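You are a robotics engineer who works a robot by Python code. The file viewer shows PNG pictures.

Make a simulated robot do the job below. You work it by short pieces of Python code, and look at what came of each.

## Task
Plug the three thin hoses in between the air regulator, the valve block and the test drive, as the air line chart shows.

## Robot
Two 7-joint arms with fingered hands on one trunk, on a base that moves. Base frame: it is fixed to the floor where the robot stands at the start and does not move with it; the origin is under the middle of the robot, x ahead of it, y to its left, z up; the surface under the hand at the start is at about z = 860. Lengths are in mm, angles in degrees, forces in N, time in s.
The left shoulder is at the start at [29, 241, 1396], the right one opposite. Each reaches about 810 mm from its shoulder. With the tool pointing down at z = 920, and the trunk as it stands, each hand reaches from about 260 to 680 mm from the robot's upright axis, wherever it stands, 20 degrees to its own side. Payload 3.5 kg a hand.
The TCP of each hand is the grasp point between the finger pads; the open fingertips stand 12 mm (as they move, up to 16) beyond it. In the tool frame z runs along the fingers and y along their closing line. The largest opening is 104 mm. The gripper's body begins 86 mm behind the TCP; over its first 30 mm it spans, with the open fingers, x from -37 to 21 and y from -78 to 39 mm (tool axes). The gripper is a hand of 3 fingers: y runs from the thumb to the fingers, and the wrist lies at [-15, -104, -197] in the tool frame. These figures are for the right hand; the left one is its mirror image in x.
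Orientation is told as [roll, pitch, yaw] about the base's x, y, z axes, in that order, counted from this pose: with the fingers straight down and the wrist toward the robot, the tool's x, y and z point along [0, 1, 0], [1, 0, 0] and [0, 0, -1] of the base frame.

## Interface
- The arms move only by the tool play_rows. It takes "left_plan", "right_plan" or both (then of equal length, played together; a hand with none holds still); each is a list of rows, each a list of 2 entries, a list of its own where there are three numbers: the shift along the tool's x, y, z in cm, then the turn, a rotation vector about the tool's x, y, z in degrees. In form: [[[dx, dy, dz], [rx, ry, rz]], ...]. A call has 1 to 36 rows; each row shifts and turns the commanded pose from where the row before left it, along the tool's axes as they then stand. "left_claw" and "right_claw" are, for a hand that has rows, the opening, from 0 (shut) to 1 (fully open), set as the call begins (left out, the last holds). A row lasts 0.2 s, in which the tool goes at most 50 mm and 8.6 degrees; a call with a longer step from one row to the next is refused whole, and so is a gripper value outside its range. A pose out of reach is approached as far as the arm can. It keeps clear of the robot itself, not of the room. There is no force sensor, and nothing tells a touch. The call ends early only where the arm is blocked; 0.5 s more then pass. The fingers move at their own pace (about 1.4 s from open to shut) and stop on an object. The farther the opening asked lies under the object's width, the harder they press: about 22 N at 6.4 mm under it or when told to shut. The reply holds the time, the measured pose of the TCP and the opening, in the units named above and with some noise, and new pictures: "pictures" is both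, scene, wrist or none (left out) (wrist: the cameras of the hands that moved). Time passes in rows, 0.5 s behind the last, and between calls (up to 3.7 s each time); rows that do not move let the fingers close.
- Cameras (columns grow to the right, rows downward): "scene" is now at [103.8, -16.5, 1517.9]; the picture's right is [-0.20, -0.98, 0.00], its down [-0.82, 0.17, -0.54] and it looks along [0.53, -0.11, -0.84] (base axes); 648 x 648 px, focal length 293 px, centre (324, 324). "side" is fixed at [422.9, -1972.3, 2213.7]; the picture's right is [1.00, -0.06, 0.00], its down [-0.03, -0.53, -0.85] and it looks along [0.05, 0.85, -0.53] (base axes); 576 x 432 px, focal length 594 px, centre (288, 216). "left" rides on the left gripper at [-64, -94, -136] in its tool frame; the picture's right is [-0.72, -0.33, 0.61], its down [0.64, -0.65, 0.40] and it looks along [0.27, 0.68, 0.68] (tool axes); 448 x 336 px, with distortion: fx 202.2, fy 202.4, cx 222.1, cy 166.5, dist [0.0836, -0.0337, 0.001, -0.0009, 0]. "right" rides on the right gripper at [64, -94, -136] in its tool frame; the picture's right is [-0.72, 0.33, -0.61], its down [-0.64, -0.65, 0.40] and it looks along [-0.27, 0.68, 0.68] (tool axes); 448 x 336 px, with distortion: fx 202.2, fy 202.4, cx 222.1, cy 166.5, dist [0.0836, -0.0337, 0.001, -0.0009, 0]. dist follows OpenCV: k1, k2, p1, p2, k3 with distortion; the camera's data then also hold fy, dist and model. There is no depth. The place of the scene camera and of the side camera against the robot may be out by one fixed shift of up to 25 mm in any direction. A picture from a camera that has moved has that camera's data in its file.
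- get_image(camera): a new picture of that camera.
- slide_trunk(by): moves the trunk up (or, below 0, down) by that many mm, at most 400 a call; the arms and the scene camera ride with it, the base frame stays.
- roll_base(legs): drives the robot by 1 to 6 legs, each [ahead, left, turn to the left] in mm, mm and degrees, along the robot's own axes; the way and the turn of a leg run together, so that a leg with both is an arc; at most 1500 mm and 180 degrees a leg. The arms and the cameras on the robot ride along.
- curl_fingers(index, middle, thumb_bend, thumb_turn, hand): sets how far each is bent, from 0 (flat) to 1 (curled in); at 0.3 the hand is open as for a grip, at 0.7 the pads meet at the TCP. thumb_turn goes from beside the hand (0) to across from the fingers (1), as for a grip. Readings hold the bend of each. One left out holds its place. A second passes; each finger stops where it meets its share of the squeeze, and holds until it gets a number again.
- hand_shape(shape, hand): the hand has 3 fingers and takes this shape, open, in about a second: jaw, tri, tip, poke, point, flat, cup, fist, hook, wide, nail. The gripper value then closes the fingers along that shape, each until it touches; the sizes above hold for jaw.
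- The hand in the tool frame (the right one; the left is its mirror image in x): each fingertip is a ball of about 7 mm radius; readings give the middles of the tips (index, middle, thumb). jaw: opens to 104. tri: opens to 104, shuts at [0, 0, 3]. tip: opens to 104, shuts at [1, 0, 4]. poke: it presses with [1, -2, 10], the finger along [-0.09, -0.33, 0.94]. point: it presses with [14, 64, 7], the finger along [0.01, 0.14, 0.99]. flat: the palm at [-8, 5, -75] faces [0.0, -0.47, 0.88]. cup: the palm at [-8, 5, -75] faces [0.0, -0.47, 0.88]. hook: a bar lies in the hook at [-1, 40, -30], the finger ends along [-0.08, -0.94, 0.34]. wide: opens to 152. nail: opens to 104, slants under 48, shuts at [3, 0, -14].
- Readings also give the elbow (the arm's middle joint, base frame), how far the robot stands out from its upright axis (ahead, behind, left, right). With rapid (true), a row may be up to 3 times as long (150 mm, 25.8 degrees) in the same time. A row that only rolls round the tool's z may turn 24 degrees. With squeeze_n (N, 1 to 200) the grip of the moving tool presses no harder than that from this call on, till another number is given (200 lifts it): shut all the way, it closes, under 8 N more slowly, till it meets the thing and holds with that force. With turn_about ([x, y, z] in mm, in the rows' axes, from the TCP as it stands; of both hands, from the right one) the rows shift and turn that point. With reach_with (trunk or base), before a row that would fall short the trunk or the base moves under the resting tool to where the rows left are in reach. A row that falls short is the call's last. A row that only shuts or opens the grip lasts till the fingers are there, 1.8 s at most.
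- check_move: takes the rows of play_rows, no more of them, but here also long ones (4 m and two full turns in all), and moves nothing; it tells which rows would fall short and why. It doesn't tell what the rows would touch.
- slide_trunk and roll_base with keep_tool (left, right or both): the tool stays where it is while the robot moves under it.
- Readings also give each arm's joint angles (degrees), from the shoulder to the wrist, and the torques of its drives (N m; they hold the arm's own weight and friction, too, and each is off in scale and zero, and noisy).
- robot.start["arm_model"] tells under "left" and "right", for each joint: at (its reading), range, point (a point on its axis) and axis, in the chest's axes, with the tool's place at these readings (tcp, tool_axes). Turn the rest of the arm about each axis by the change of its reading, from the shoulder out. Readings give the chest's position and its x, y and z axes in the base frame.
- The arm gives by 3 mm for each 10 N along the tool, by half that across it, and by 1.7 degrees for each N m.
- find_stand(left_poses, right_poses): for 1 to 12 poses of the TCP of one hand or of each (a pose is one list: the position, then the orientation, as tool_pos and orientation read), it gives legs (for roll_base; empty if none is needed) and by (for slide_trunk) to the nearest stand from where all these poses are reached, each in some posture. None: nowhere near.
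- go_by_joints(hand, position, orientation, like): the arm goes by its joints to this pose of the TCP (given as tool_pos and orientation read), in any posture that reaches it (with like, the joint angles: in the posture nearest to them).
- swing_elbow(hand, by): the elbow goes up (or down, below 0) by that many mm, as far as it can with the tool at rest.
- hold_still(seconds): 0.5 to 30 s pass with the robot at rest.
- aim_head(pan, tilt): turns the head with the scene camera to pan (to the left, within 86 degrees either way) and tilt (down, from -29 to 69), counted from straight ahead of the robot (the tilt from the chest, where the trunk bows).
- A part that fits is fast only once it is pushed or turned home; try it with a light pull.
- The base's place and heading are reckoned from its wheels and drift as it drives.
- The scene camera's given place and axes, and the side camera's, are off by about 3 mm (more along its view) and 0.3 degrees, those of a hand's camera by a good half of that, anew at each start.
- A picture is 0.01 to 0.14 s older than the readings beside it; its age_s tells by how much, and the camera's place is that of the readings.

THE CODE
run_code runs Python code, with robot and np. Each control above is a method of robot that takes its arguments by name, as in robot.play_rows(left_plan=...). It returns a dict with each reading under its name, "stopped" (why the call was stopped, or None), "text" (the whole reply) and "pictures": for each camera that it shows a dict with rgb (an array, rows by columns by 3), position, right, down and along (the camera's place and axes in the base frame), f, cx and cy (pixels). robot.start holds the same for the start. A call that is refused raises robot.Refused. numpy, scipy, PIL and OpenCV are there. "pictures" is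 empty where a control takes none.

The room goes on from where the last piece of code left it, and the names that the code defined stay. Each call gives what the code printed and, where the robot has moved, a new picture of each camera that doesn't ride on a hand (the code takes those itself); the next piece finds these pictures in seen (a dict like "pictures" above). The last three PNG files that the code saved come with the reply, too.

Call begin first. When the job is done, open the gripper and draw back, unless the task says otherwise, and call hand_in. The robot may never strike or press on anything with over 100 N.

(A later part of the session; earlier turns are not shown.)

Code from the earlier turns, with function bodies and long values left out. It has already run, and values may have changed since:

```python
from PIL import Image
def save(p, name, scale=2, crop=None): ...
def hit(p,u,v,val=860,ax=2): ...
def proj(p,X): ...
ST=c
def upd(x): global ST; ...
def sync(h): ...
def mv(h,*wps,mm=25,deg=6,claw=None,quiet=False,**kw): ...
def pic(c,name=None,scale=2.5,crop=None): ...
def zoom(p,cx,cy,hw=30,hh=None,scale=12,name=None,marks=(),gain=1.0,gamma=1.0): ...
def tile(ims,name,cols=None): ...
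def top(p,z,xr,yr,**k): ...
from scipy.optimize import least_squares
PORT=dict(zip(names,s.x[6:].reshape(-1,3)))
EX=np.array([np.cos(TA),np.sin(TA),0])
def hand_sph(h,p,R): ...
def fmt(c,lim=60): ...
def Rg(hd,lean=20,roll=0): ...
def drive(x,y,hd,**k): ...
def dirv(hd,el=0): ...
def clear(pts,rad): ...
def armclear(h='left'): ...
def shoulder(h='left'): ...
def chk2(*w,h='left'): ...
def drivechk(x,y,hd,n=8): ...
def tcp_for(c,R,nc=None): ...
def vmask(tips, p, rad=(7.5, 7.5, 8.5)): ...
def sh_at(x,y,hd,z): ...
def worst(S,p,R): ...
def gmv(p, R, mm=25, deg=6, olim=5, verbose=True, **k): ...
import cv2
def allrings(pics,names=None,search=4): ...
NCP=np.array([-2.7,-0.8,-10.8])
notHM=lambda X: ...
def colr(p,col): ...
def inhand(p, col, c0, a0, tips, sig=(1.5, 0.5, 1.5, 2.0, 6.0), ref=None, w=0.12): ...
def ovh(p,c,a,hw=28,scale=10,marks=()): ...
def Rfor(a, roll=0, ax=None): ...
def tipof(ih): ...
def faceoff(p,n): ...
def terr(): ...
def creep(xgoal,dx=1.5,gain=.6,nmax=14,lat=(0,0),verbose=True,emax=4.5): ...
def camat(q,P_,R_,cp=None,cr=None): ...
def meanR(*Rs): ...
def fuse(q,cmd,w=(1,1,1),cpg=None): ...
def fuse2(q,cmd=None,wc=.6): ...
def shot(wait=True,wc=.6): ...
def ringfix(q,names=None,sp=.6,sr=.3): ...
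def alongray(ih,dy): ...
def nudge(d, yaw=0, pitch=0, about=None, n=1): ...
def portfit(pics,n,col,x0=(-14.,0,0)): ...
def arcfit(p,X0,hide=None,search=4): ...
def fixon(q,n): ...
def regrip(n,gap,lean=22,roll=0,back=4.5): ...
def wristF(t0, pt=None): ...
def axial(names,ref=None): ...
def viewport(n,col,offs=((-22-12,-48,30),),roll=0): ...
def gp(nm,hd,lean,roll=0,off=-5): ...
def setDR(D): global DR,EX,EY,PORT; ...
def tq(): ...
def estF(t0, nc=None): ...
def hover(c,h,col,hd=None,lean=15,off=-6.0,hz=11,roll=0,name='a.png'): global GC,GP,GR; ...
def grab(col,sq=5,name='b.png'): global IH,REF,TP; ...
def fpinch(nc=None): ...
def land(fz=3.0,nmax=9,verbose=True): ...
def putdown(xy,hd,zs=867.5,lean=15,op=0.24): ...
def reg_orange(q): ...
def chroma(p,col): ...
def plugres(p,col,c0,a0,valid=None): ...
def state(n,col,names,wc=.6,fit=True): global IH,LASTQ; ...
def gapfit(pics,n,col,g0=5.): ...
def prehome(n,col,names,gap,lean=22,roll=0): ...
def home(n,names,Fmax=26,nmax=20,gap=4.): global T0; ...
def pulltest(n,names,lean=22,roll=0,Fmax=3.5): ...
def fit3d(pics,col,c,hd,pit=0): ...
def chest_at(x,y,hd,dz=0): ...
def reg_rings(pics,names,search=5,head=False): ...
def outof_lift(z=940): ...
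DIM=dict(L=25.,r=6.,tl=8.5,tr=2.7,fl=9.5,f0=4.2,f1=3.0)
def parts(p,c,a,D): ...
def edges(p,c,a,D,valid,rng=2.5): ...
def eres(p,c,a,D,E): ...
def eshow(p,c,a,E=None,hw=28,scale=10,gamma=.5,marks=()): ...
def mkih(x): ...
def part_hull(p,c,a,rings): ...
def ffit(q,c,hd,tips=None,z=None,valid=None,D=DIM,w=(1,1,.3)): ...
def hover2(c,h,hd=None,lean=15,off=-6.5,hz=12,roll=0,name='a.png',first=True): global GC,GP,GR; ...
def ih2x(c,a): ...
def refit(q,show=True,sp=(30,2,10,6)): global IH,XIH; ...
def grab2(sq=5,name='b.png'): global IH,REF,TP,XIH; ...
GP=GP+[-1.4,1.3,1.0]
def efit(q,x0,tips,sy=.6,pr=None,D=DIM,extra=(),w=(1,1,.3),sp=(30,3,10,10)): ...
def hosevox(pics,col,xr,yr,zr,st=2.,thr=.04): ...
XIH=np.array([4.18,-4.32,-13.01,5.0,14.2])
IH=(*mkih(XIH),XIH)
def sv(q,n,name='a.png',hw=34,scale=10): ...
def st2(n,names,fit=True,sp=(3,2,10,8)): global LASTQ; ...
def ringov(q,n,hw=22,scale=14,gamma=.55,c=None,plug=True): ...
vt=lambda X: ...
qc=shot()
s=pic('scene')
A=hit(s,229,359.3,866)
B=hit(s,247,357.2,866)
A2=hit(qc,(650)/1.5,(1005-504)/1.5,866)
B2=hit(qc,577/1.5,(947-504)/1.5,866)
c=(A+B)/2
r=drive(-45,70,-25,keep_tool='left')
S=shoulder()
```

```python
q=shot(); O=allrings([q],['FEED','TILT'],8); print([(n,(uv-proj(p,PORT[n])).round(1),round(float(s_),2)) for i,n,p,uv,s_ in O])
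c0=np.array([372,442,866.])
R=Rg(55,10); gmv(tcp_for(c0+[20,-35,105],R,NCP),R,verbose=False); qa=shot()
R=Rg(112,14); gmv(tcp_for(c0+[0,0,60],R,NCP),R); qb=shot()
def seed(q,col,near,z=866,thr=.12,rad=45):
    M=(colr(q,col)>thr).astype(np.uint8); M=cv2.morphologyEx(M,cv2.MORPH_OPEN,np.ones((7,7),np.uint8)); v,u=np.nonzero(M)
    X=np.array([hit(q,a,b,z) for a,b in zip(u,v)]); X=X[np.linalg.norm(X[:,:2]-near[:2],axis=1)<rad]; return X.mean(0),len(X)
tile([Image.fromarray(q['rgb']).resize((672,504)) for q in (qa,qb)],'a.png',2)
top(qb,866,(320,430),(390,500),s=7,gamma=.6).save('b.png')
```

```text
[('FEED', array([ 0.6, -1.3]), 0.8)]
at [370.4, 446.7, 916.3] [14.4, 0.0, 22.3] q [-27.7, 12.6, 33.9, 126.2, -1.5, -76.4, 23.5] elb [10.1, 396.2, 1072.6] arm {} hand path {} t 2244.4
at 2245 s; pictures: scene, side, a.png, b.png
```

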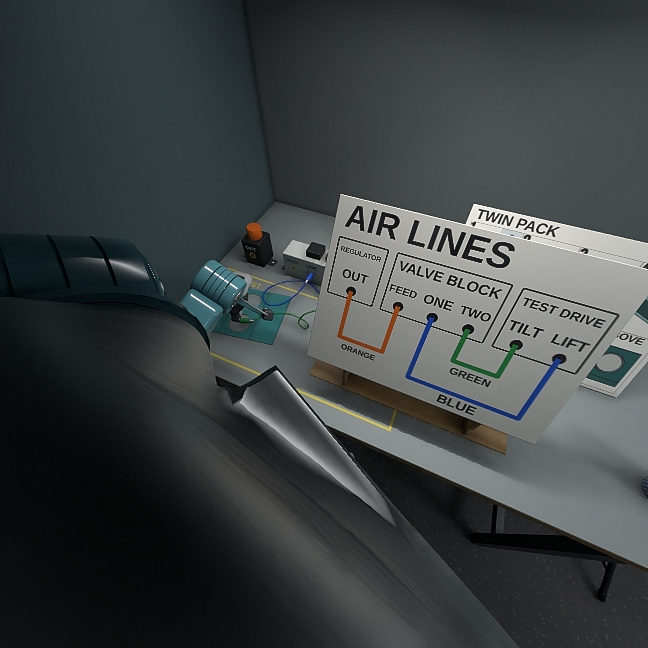

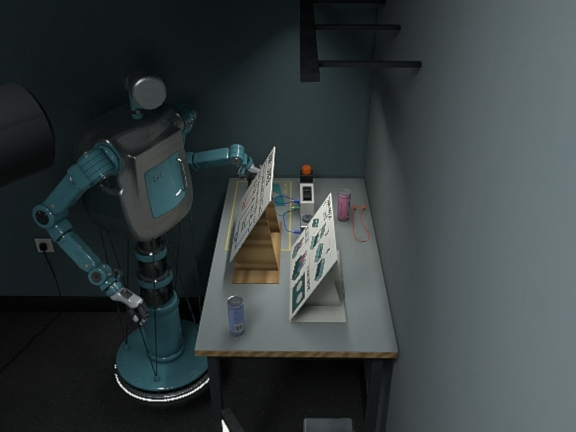

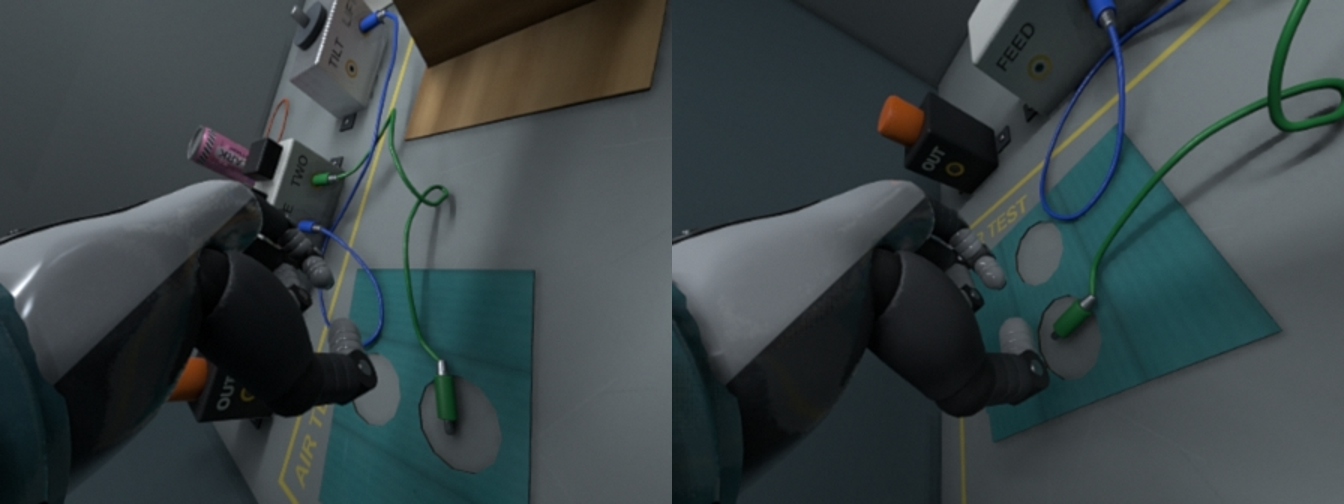

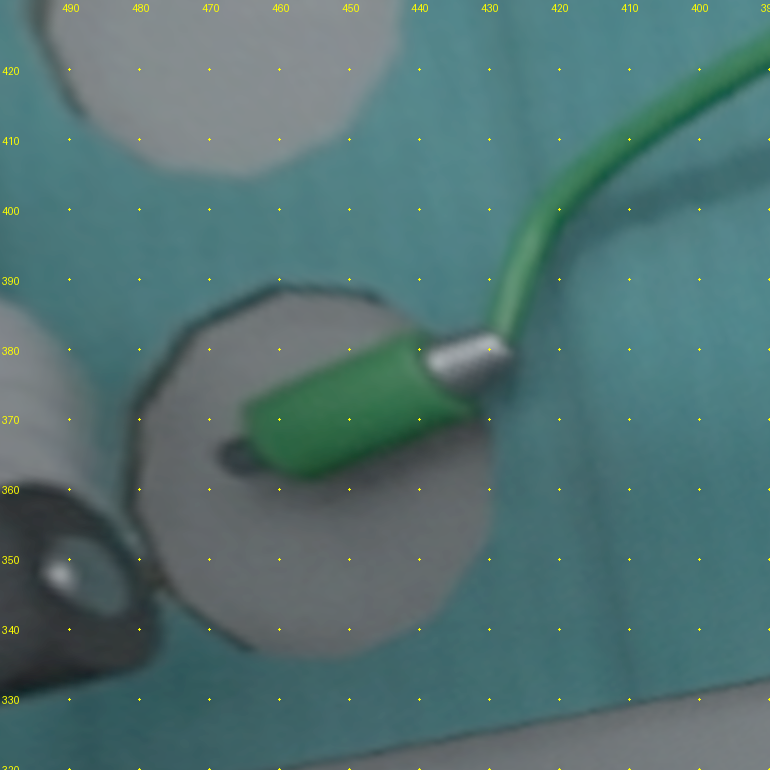

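```python
def ffit3(pics,c,hd,valid=None,D=DIM,w=(1,1,.3),sz=3.,spit=4.):
    x=np.array([c[0],c[1],c[2],hd,0.]); mk=lambda x:(x[:3],dirv(x[3],x[4]))
    for rng in (3,2.2,1.6,1.3):
        Es=[edges(q,*mk(x),D,valid or notHM,rng) for q in pics]
        for E in Es: E[:,3]*=np.array(w)[E[:,0].astype(int)]
        x0=x.copy(); s=least_squares(lambda d:np.r_[np.concatenate([eres(q,*mk(x0+d),D,E) for q,E in zip(pics,Es)]),d[:2]*.03,(x0[2]+d[2]-c[2])/sz*.5,d[3]*.01,(x0[4]+d[4])/spit*.5],np.zeros(5),loss='soft_l1',f_scale=.3); x=x0+s.x
    return x,Es
x,Es=ffit3([qa,qb],[372,447,866],112); print(x)
tile([eshow(q,x[:3],dirv(x[3],x[4]),E,hw=26,scale=10) for q,E in zip((qa,qb),Es)],'b.png')
hover2(np.array([x[0],x[1],866.3]),x[3],first=False)
```

```text
[371.58 447.32 867.45 111.85  -0.12]
plug [371.74 448.97 866.3 ] 111.7 pinch->goal [  0.58   1.61 -12.61] cmd-P [ 0.47 -0.03 -0.62]
at 2247 s; pictures: scene, side, b.png, a.png
```

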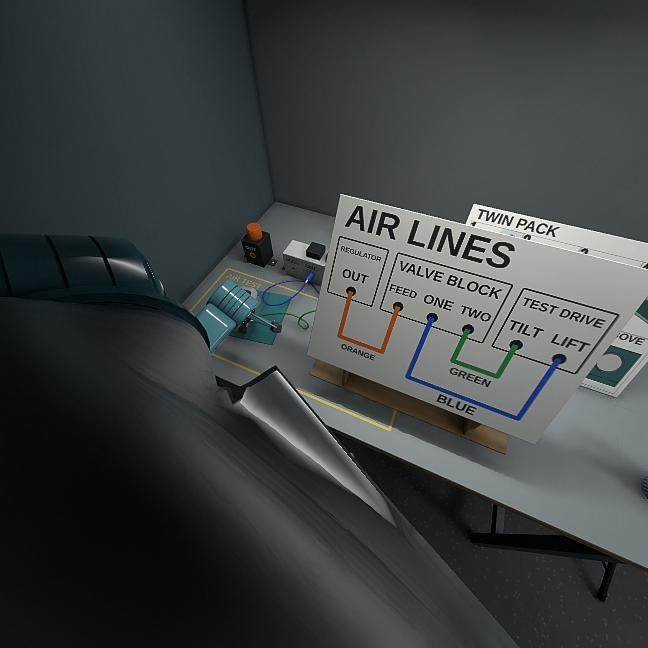

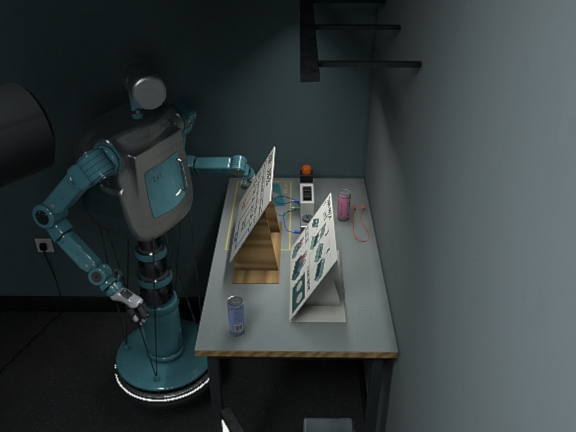

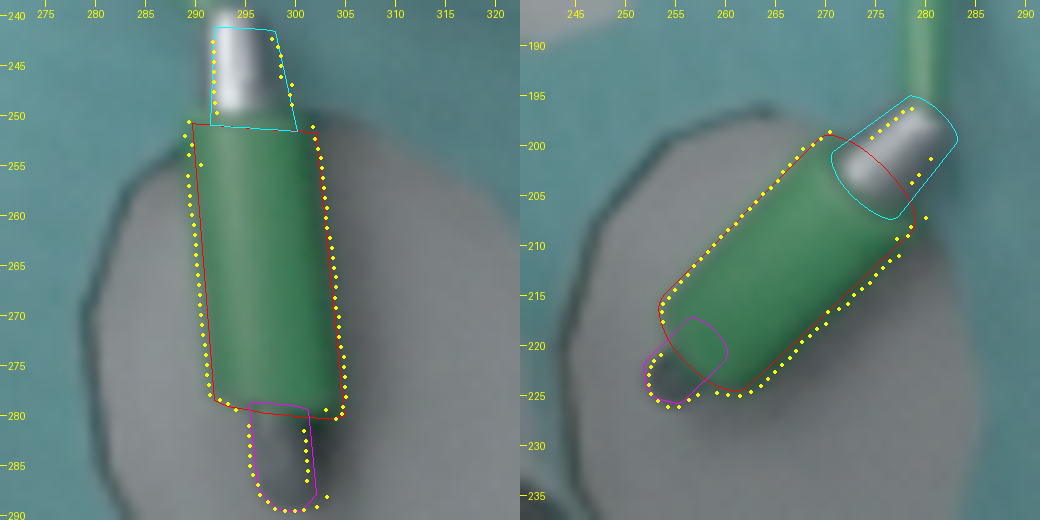

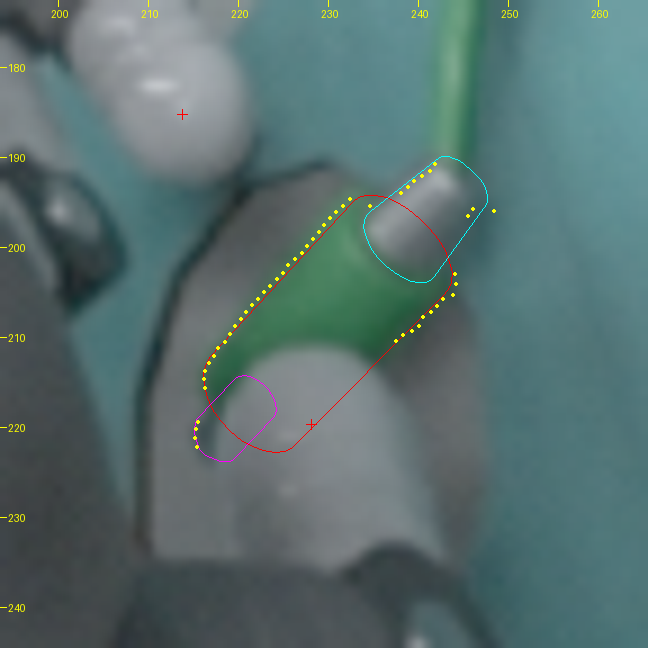

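```python
GP=GP+[-0.3,-1.3,1.0]; GC=(np.array([371.5,447.5,867.3]),111.8)
ok=land(fz=2.5); print(ok)
if ok: grab2()
```

```text
dz 0.5 pinch [373.69 442.41 867.57] F [-1.54 -1.04  0.21]
   dz -0.5 pinch [373.71 441.77 867.54] F [-0.44 -0.71 -3.1 ]
True
closed w 9.1 prior [  6.5   -0.75 -10.62   3.11  15.02] tips [-2.7, 9.6, -13.7] [-3.5, -12.7, -15.5]
  in hand [ 7.58 -0.61 -9.58  6.27 24.74] sd [1.09 0.48 0.56 1.69 1.82] n 38 cost 0.58
  in hand [ 5.03 -1.52 -9.68  2.64 21.16] sd [0.56 0.52 0.57 1.27 1.25] n 44 cost 0.94
lifted w 8.1
at 2253 s; pictures: scene, side, b.png
```

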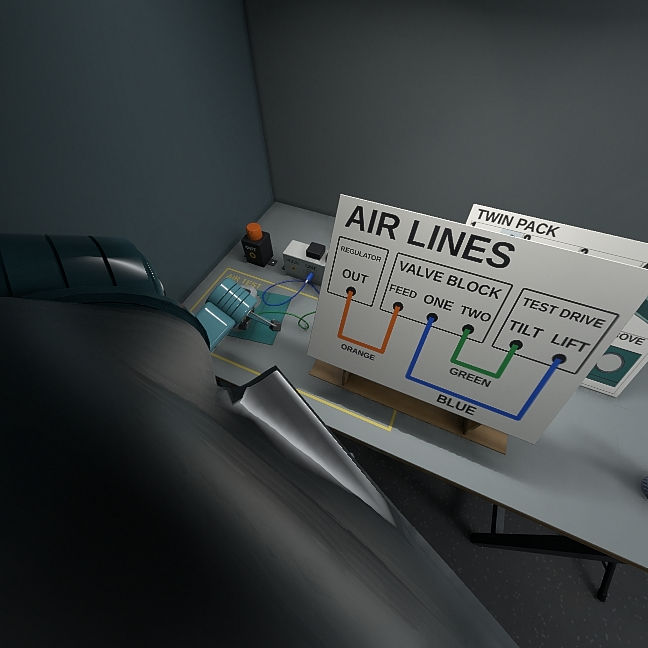

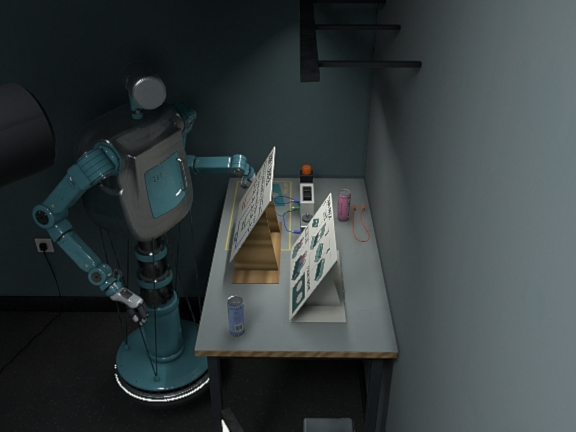

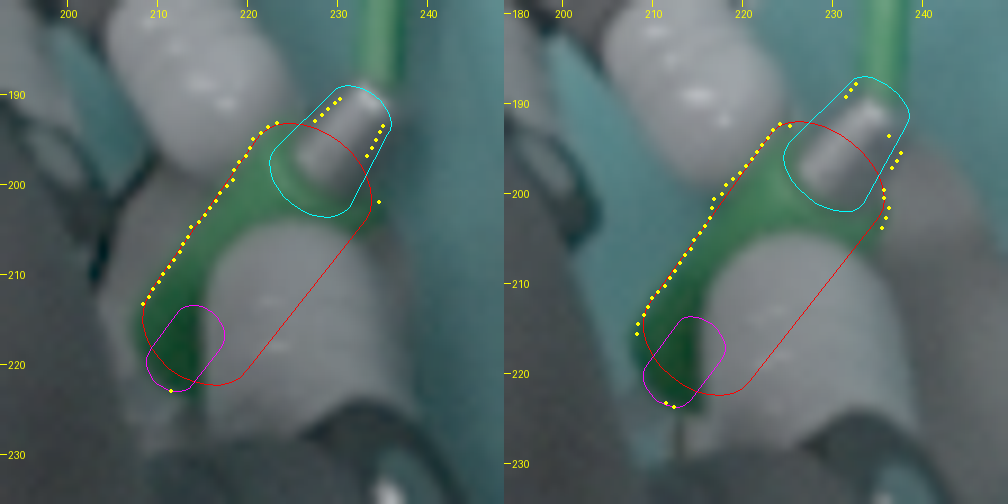

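```python
R=Rg(100,15); gmv(tcp_for([378,438,925],R,NCP),R,mm=12,verbose=False)
R=Rg(55,15); gmv(tcp_for([405,420,940],R,NCP),R,mm=12,verbose=False); qa=shot()
R=Rg(8,15); gmv(tcp_for([440,385,950],R,NCP),R,mm=12); qb=shot(); i1=refit(qb)
tile([Image.fromarray(q['rgb']).resize((672,504)) for q in (qa,qb)]+[i1,zoom(pic('scene'),275,305,42,scale=6,gamma=.65)],'a.png',2)
```

```text
at [444.1, 384.7, 940.8] [14.8, 0.2, -81.8] q [-39.6, 58.1, 30.1, 99.2, 98.2, -53.6, -83.9] elb [125.8, 539.0, 1203.9] arm {'lwall': 39} hand path {} t 2259.0
  in hand [ 6.15 -1.56 -8.79  3.38 19.04] sd [0.45 0.56 0.65 1.9  1.99] n 49 cost 1.64
at 2260 s; pictures: scene, side, a.png
```

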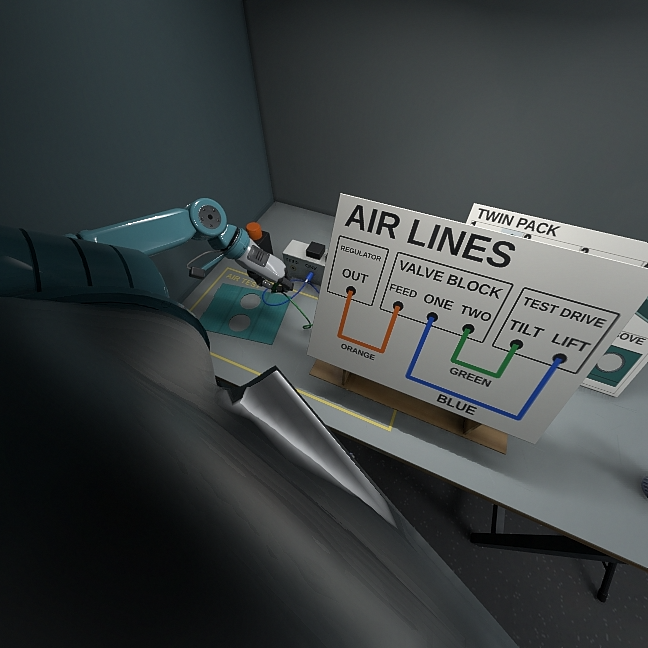

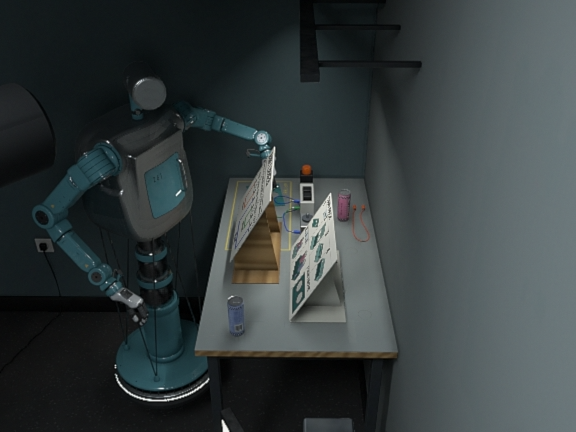

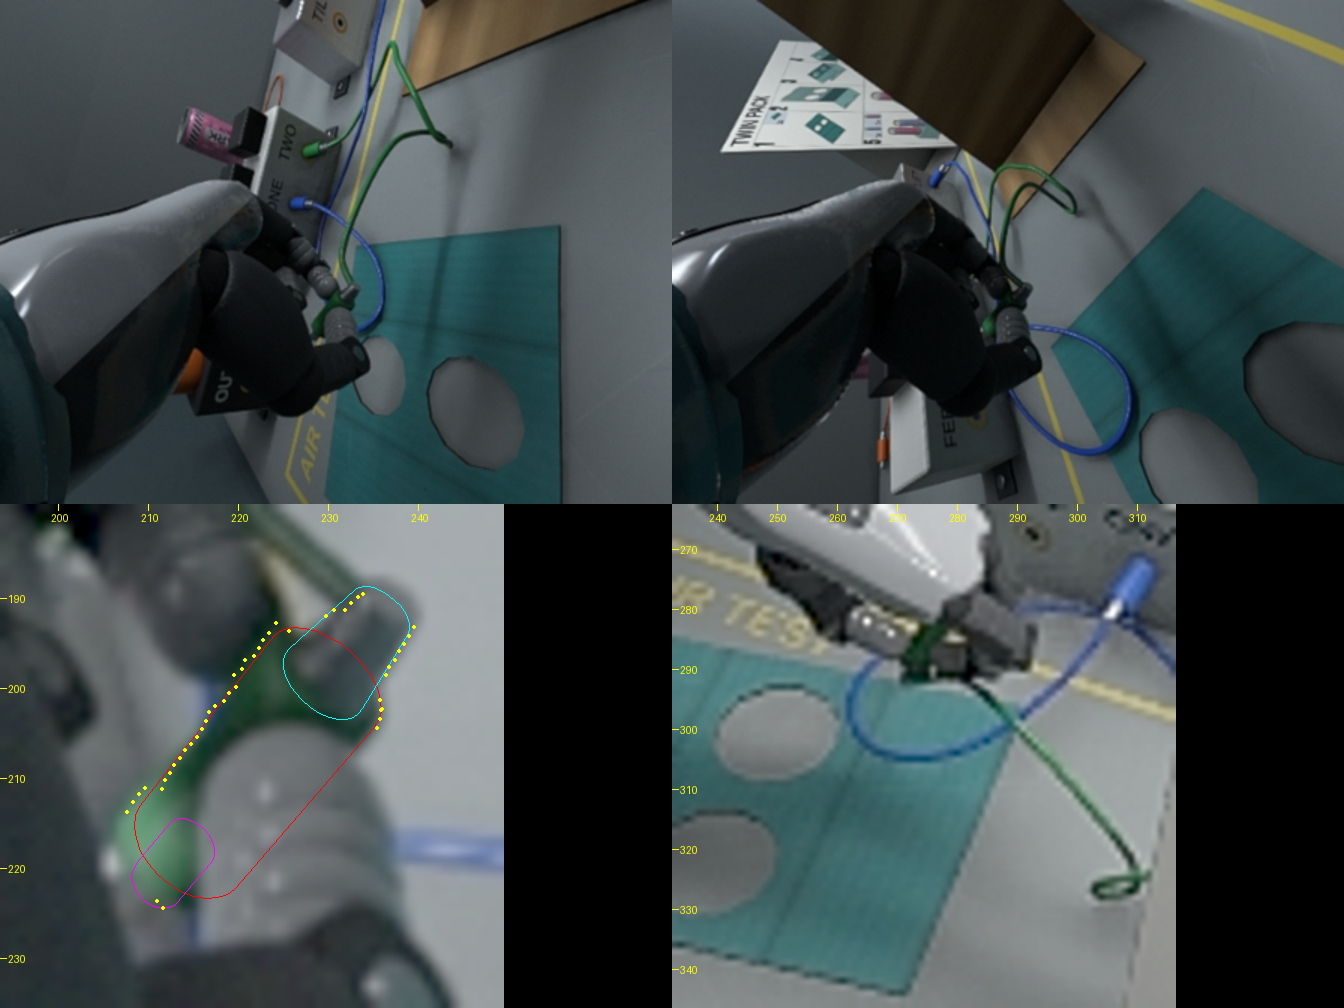

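```python
upd(robot.swing_elbow(hand='left',by=-90)); sync('left'); print(ST['left_elbow'])
R=Rg(6,17,5); gmv(tcp_for([465,335,975],R,NCP),R,mm=14)
r=drive(-25,120,-30,keep_tool='left'); print(r['stopped'], fmt(armclear(),90))
q=shot(); save(q,'a.png',2)
```

```text
[115.3, 480.0, 1119.5]
at [470.9, 333.6, 965.5] [16.9, -5.0, -84.2] q [-14.4, 40.0, 31.7, 100.3, 81.1, -76.3, -81.8] elb [141.1, 470.0, 1114.1] arm {} hand path {} t 2261.9
left [472.5, 332.8, 965.6] [17.0, -4.8, -84.5] w 8.1 q [-22.8, 32.8, 36.1, 113.4, 75.6, -74.2, -74.1] elb [148.9, 508.0, 1101.2]
right [-32.9, -192.8, 733.3] [0.2, -9.9, -29.9] w 20.8 q [-47.5, 9.6, 0.7, 97.6, -18.5, -0.5, 28.0] elb [-318.2, -45.4, 1121.4]
 base [-24.5, 124.3, -30.2] chest [-8.2, 112.8, 1332.5] [0.8627, -0.5034, -0.0486] out [351.0, 242.0, 561.0, 343.0] t 2263.9
None {'lwall': 72}
at 2264 s; pictures: scene, side, a.png
```

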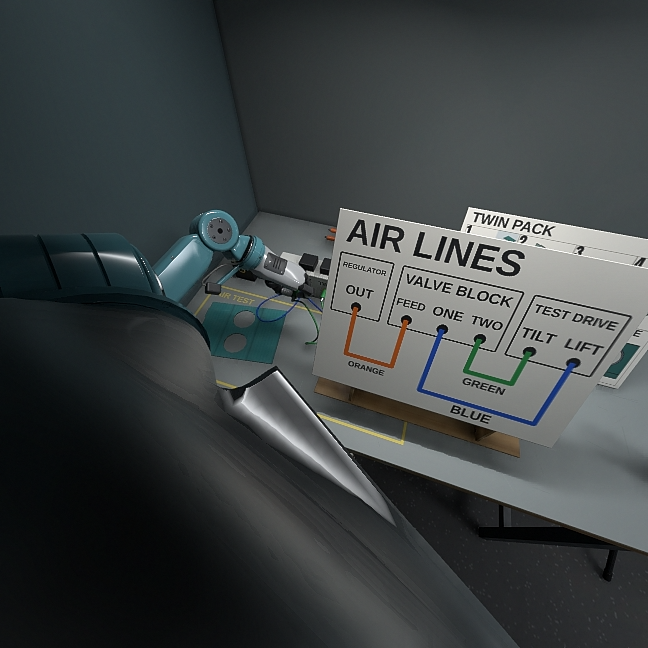

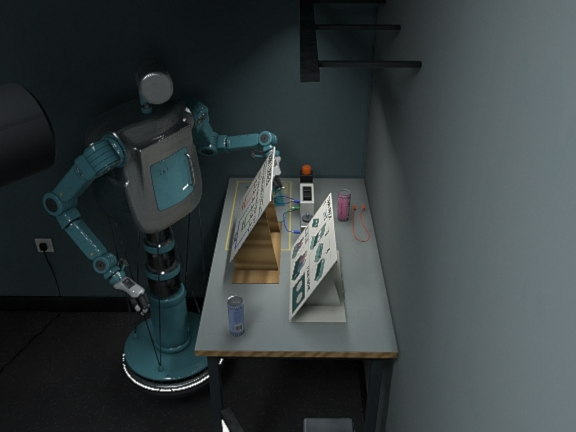

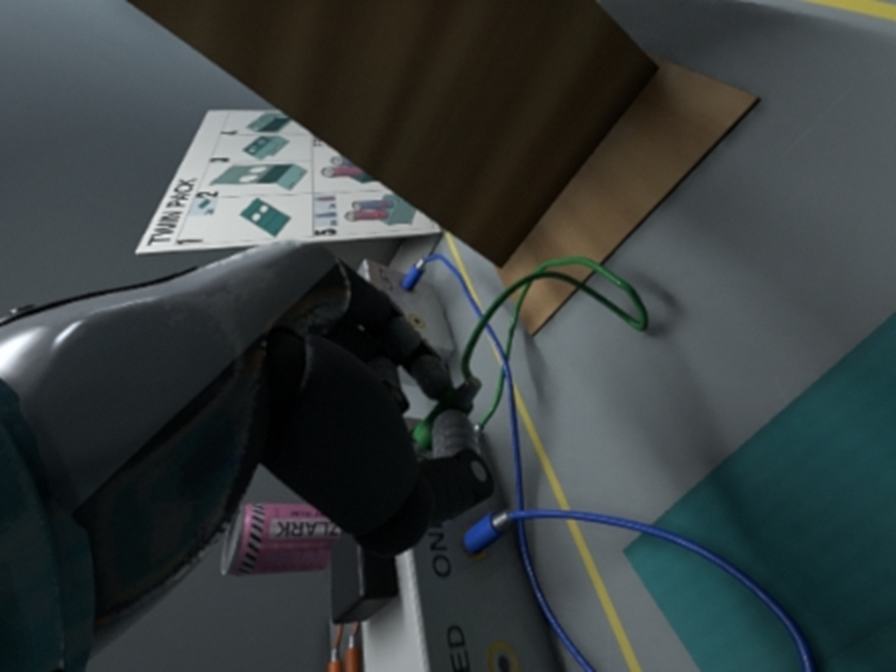

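```python
R=Rg(4,18,9); gmv(tcp_for([505,270,985],R,NCP),R,mm=14,verbose=False); qa=shot()
r=drive(-5,170,-35,keep_tool='left'); print(r['stopped'], fmt(armclear(),90))
gmv(tcp_for([520,225,975],R,NCP),R,mm=12); qb=shot(); i1=refit(qb)
O=allrings([qa,qb],['TILT'],8); print([(i,n,(uv-proj(p,PORT[n])).round(1),round(float(s_),2)) for i,n,p,uv,s_ in O])
tile([Image.fromarray(q['rgb']).resize((672,504)) for q in (qa,qb)]+[i1,zoom(pic('scene'),290,325,42,scale=6,gamma=.65)],'a.png',2)
```

```text
left [511.5, 270.5, 975.8] [18.1, -8.9, -86.1] w 8.0 q [-17.4, 30.0, 27.6, 118.5, 67.6, -69.1, -63.5] elb [204.3, 514.7, 1084.2]
right [-39.4, -144.3, 734.5] [0.1, -9.9, -34.8] w 20.8 q [-47.5, 9.6, 0.7, 97.6, -18.5, -0.5, 28.0] elb [-309.2, 30.2, 1117.0]
 base [-2.8, 168.1, -35.1] chest [11.9, 158.5, 1332.9] [0.8178, -0.5735, -0.0488] out [391.0, 242.0, 507.0, 343.0] t 2268.7
None {'lwall': 64}
at [524.6, 222.6, 966.0] [18.1, -8.9, -86.0] q [-9.3, 29.3, 18.0, 115.3, 60.3, -67.4, -58.9] elb [234.1, 485.6, 1073.1] arm {} hand path {} t 2270.6
  in hand [ 6.39 -1.43 -8.06  2.73 16.94] sd [0.37 0.47 0.56 1.19 1.39] n 45 cost 0.37
[(0, 'TILT', array([ 0. , -0.6]), 0.39), (1, 'TILT', array([-2.5,  1. ]), 0.54)]
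at 2271 s; pictures: scene, side, a.png
```

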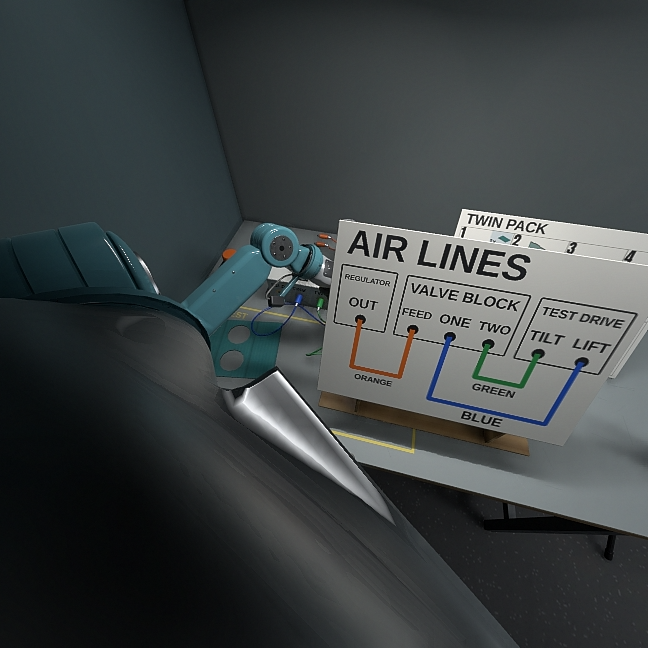

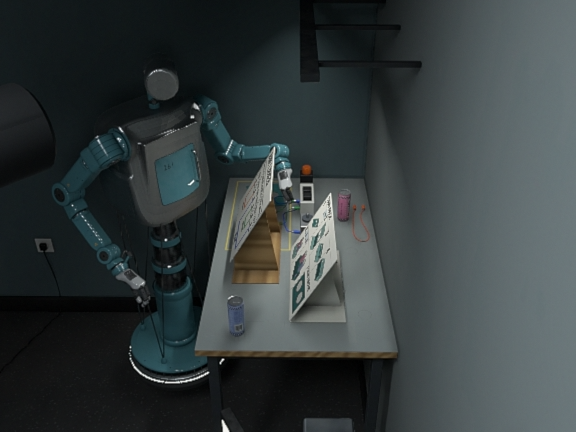

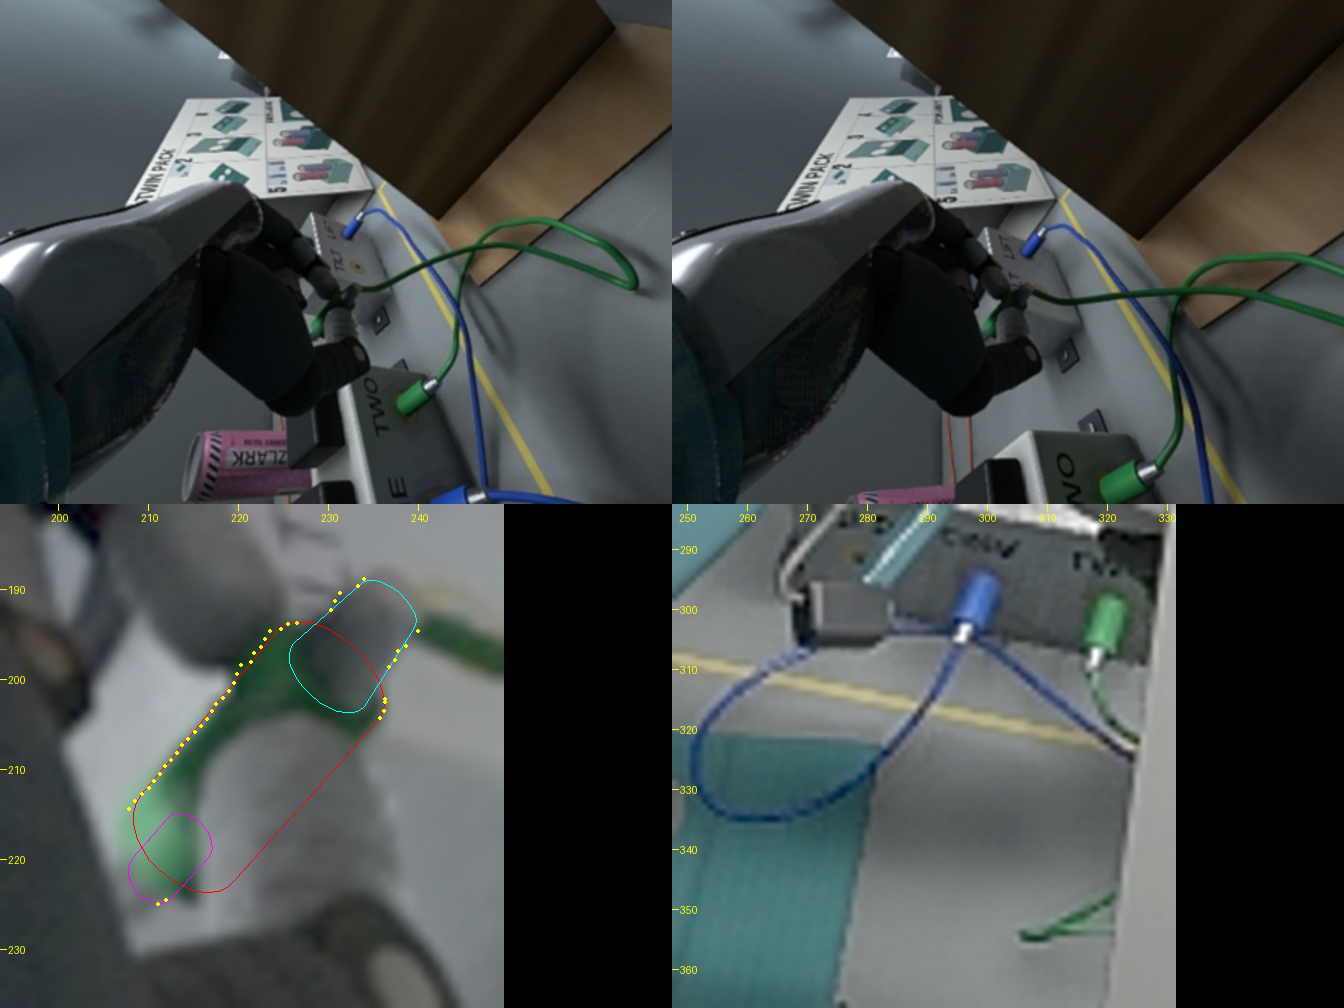

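```python
R=Rfor(IH[1],9); Qs=[]
for w in [(524,185,968),(524,150,970),(528,112,955)]:
    gmv(tcp_for(w,R,NCP),R,mm=12,verbose=False); Qs.append(shot())
print(fmt(armclear(),60))
O=reg_rings(Qs,['TILT'],6)
tile([Image.fromarray(q['rgb']).resize((672,504)) for q in Qs],'a.png',2)
def jfit(q,col,wc=.6,sp=(3,2,10,8),upd_=True):
    global IH,XIH
    tips=q['tips']; P_,R_=q['tool']; vm=vmask(tips,q); x=XIH.copy(); pr=x.copy(); y0=(tips[0][1]+tips[2][1])/2+.8
    for rng in (2.2,1.6,1.3):
        c,a=mkih(x); E=edges(q,P_+R_@c,R_@a,DIM,vm,rng); E[:,3]*=np.array([1,1,.3])[E[:,0].astype(int)]; F=plugres(q,col,P_+R_@c,R_@a,vm)
        def f(x):
            c,a=mkih(x); c=P_+R_@c; a=R_@a
            return np.r_[eres(q,c,a,DIM,E),wc*F(c,a),(x[1]-y0)/.5*.5,(x[0]-pr[0])/sp[0],(x[2]-pr[2])/sp[1]*.5,(x[3]-pr[3])/sp[2]*.5,(x[4]-pr[4])/sp[3]*.5]
        x=least_squares(f,x,loss='soft_l1',f_scale=.3).x
    print('  in hand',x,'y0',round(y0,1))
    if upd_: XIH=x; IH=(*mkih(x),x)
    c,a=mkih(x); return eshow(q,P_+R_@c,R_@a,E,hw=24,scale=9)
tile([jfit(q,'green',upd_=False) for q in Qs],'b.png',3)
```

```text
{'chart': 4}
[(0, 'TILT', array([0.5, 1.1]), 0.77), (2, 'TILT', array([1.2, 1.6]), 1.27)]
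shift [-0.53  1.52  0.  ] res [ 0.17 -0.21 -0.16  0.13  0.  ]
  in hand [ 6.42 -1.6  -8.54 -1.72 10.09] y0 -1.6
  in hand [ 6.27 -1.64 -8.45 -4.3   9.81] y0 -1.6
  in hand [ 6.66 -1.55 -8.41 -0.71 12.22] y0 -1.6
at 2277 s; pictures: scene, side, a.png, b.png
```

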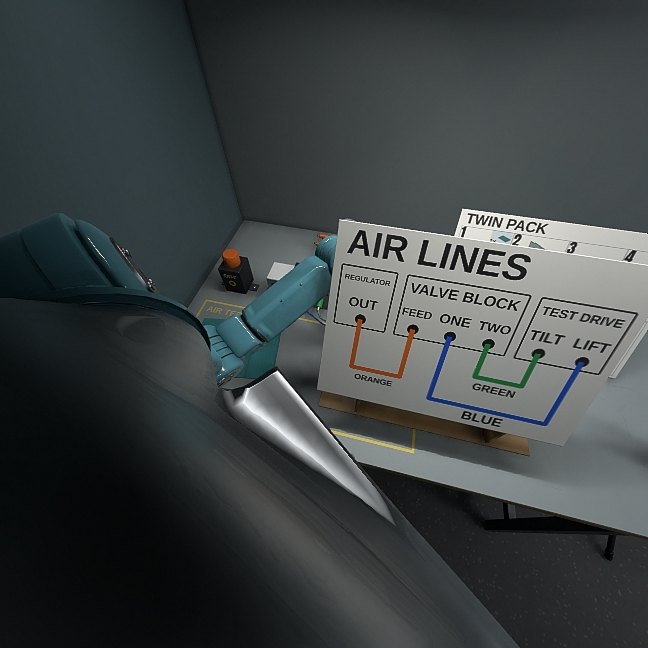

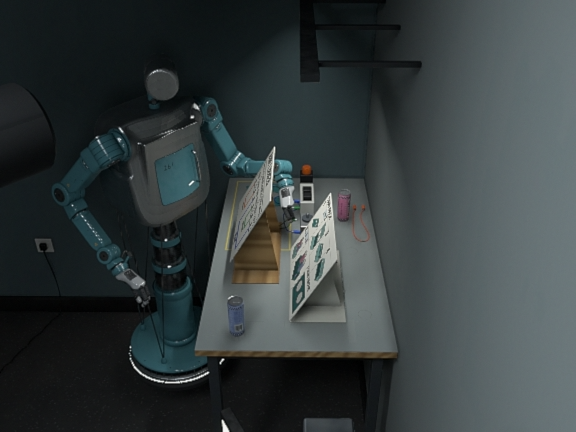

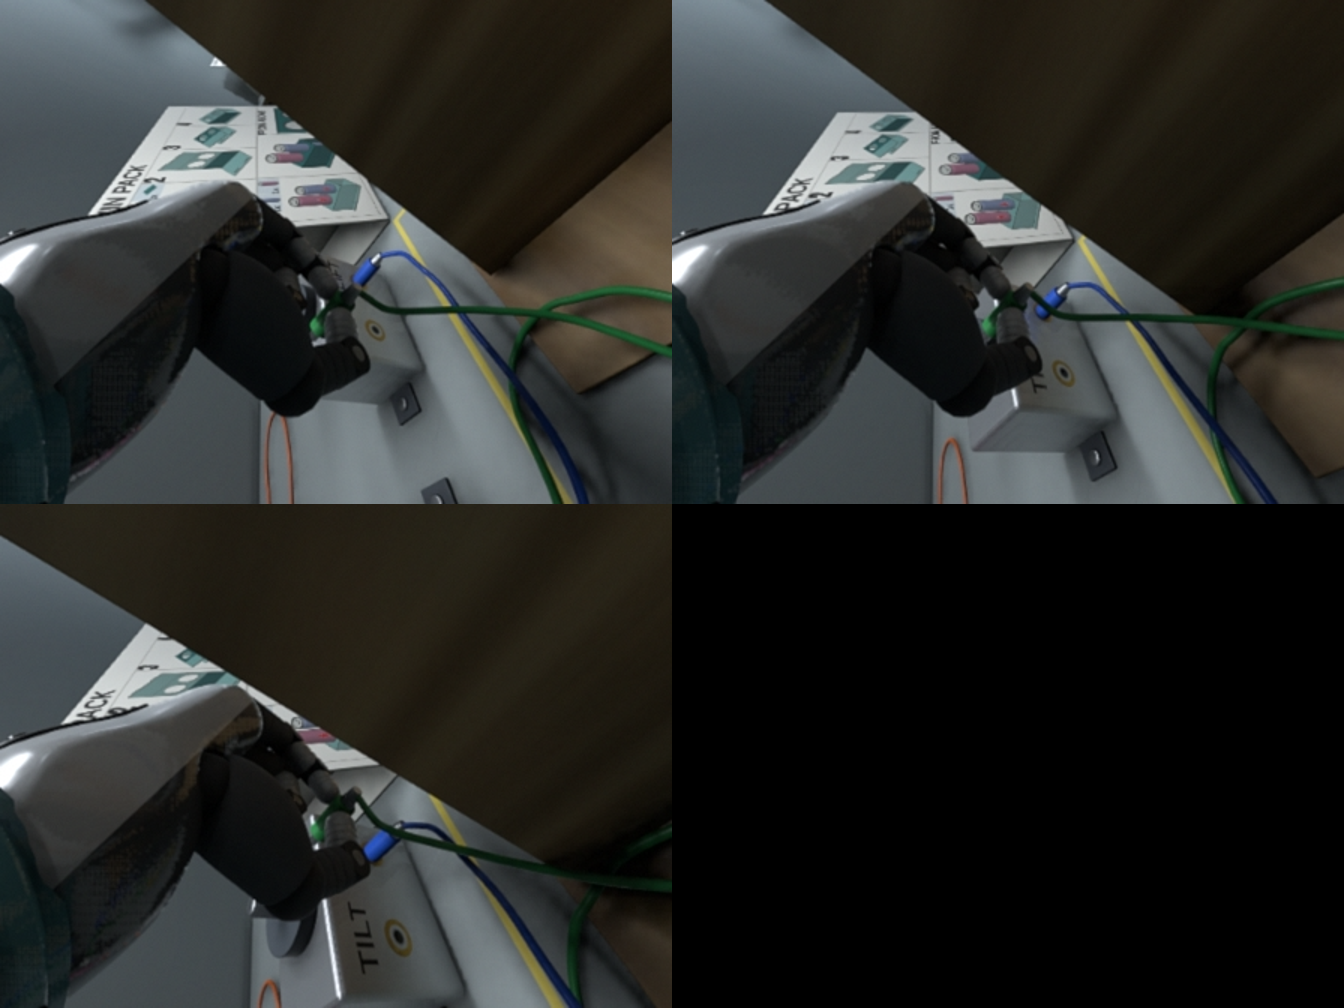

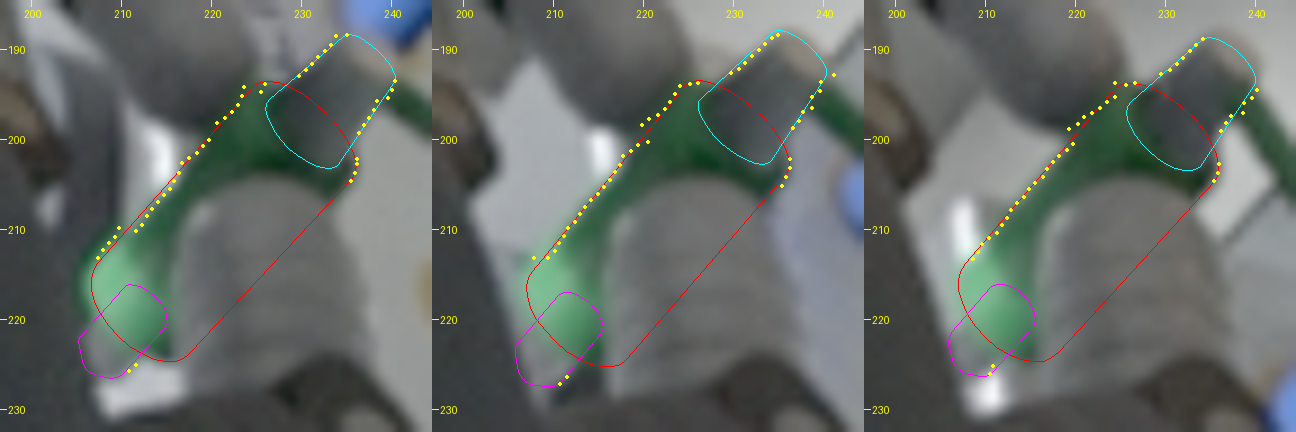

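```python
XIH=np.array([6.5,-1.6,-8.4,0.,12.5]); IH=(*mkih(XIH),XIH)
R=Rfor(IH[1],11)
mv('left',(tcp_for([530,150,957],R,NCP),R),mm=8,quiet=True); print(fmt(armclear(),60))
gmv(tcp_for(PORT['TILT']-12*EX+[0,0,38],R,tipof(IH)),R,mm=10,verbose=False); qa=shot()
gmv(tcp_for(PORT['TILT']-12*EX+[0,0,14],R,tipof(IH)),R,mm=8,verbose=False); qb=shot()
gmv(tcp_for(PORT['TILT']-12*EX,R,tipof(IH)),R,mm=7); qc=shot()
print([(i,n,(uv-proj(p,PORT[n])).round(1),round(float(s_),2)) for i,n,p,uv,s_ in allrings([qa,qb,qc],['TILT'],4)])
tile([jfit(q,'green',wc=.35,upd_=False) for q in (qa,qb,qc)]+[ringov(q,'TILT',hw=24,scale=9,plug=False) for q in (qa,qb,qc)],'b.png',3); save(qc,'a.png',2)
```

```text
{'chart': 46}
at [527.5, 154.3, 892.2] [12.6, -11.1, -89.9] q [1.5, 24.0, 6.0, 96.2, 61.2, -62.7, -68.1] elb [258.2, 434.6, 1056.5] arm {} hand path {'chart': 30, 'drive': 21} t 2282.2
[]
  in hand [ 6.6  -1.61 -8.52 -3.04 11.08] y0 -1.6
  in hand [ 6.55 -1.56 -8.34 -0.48 12.77] y0 -1.6
  in hand [ 6.7  -1.57 -8.36  0.25 13.79] y0 -1.6
at 2283 s; pictures: scene, side, b.png, a.png
```

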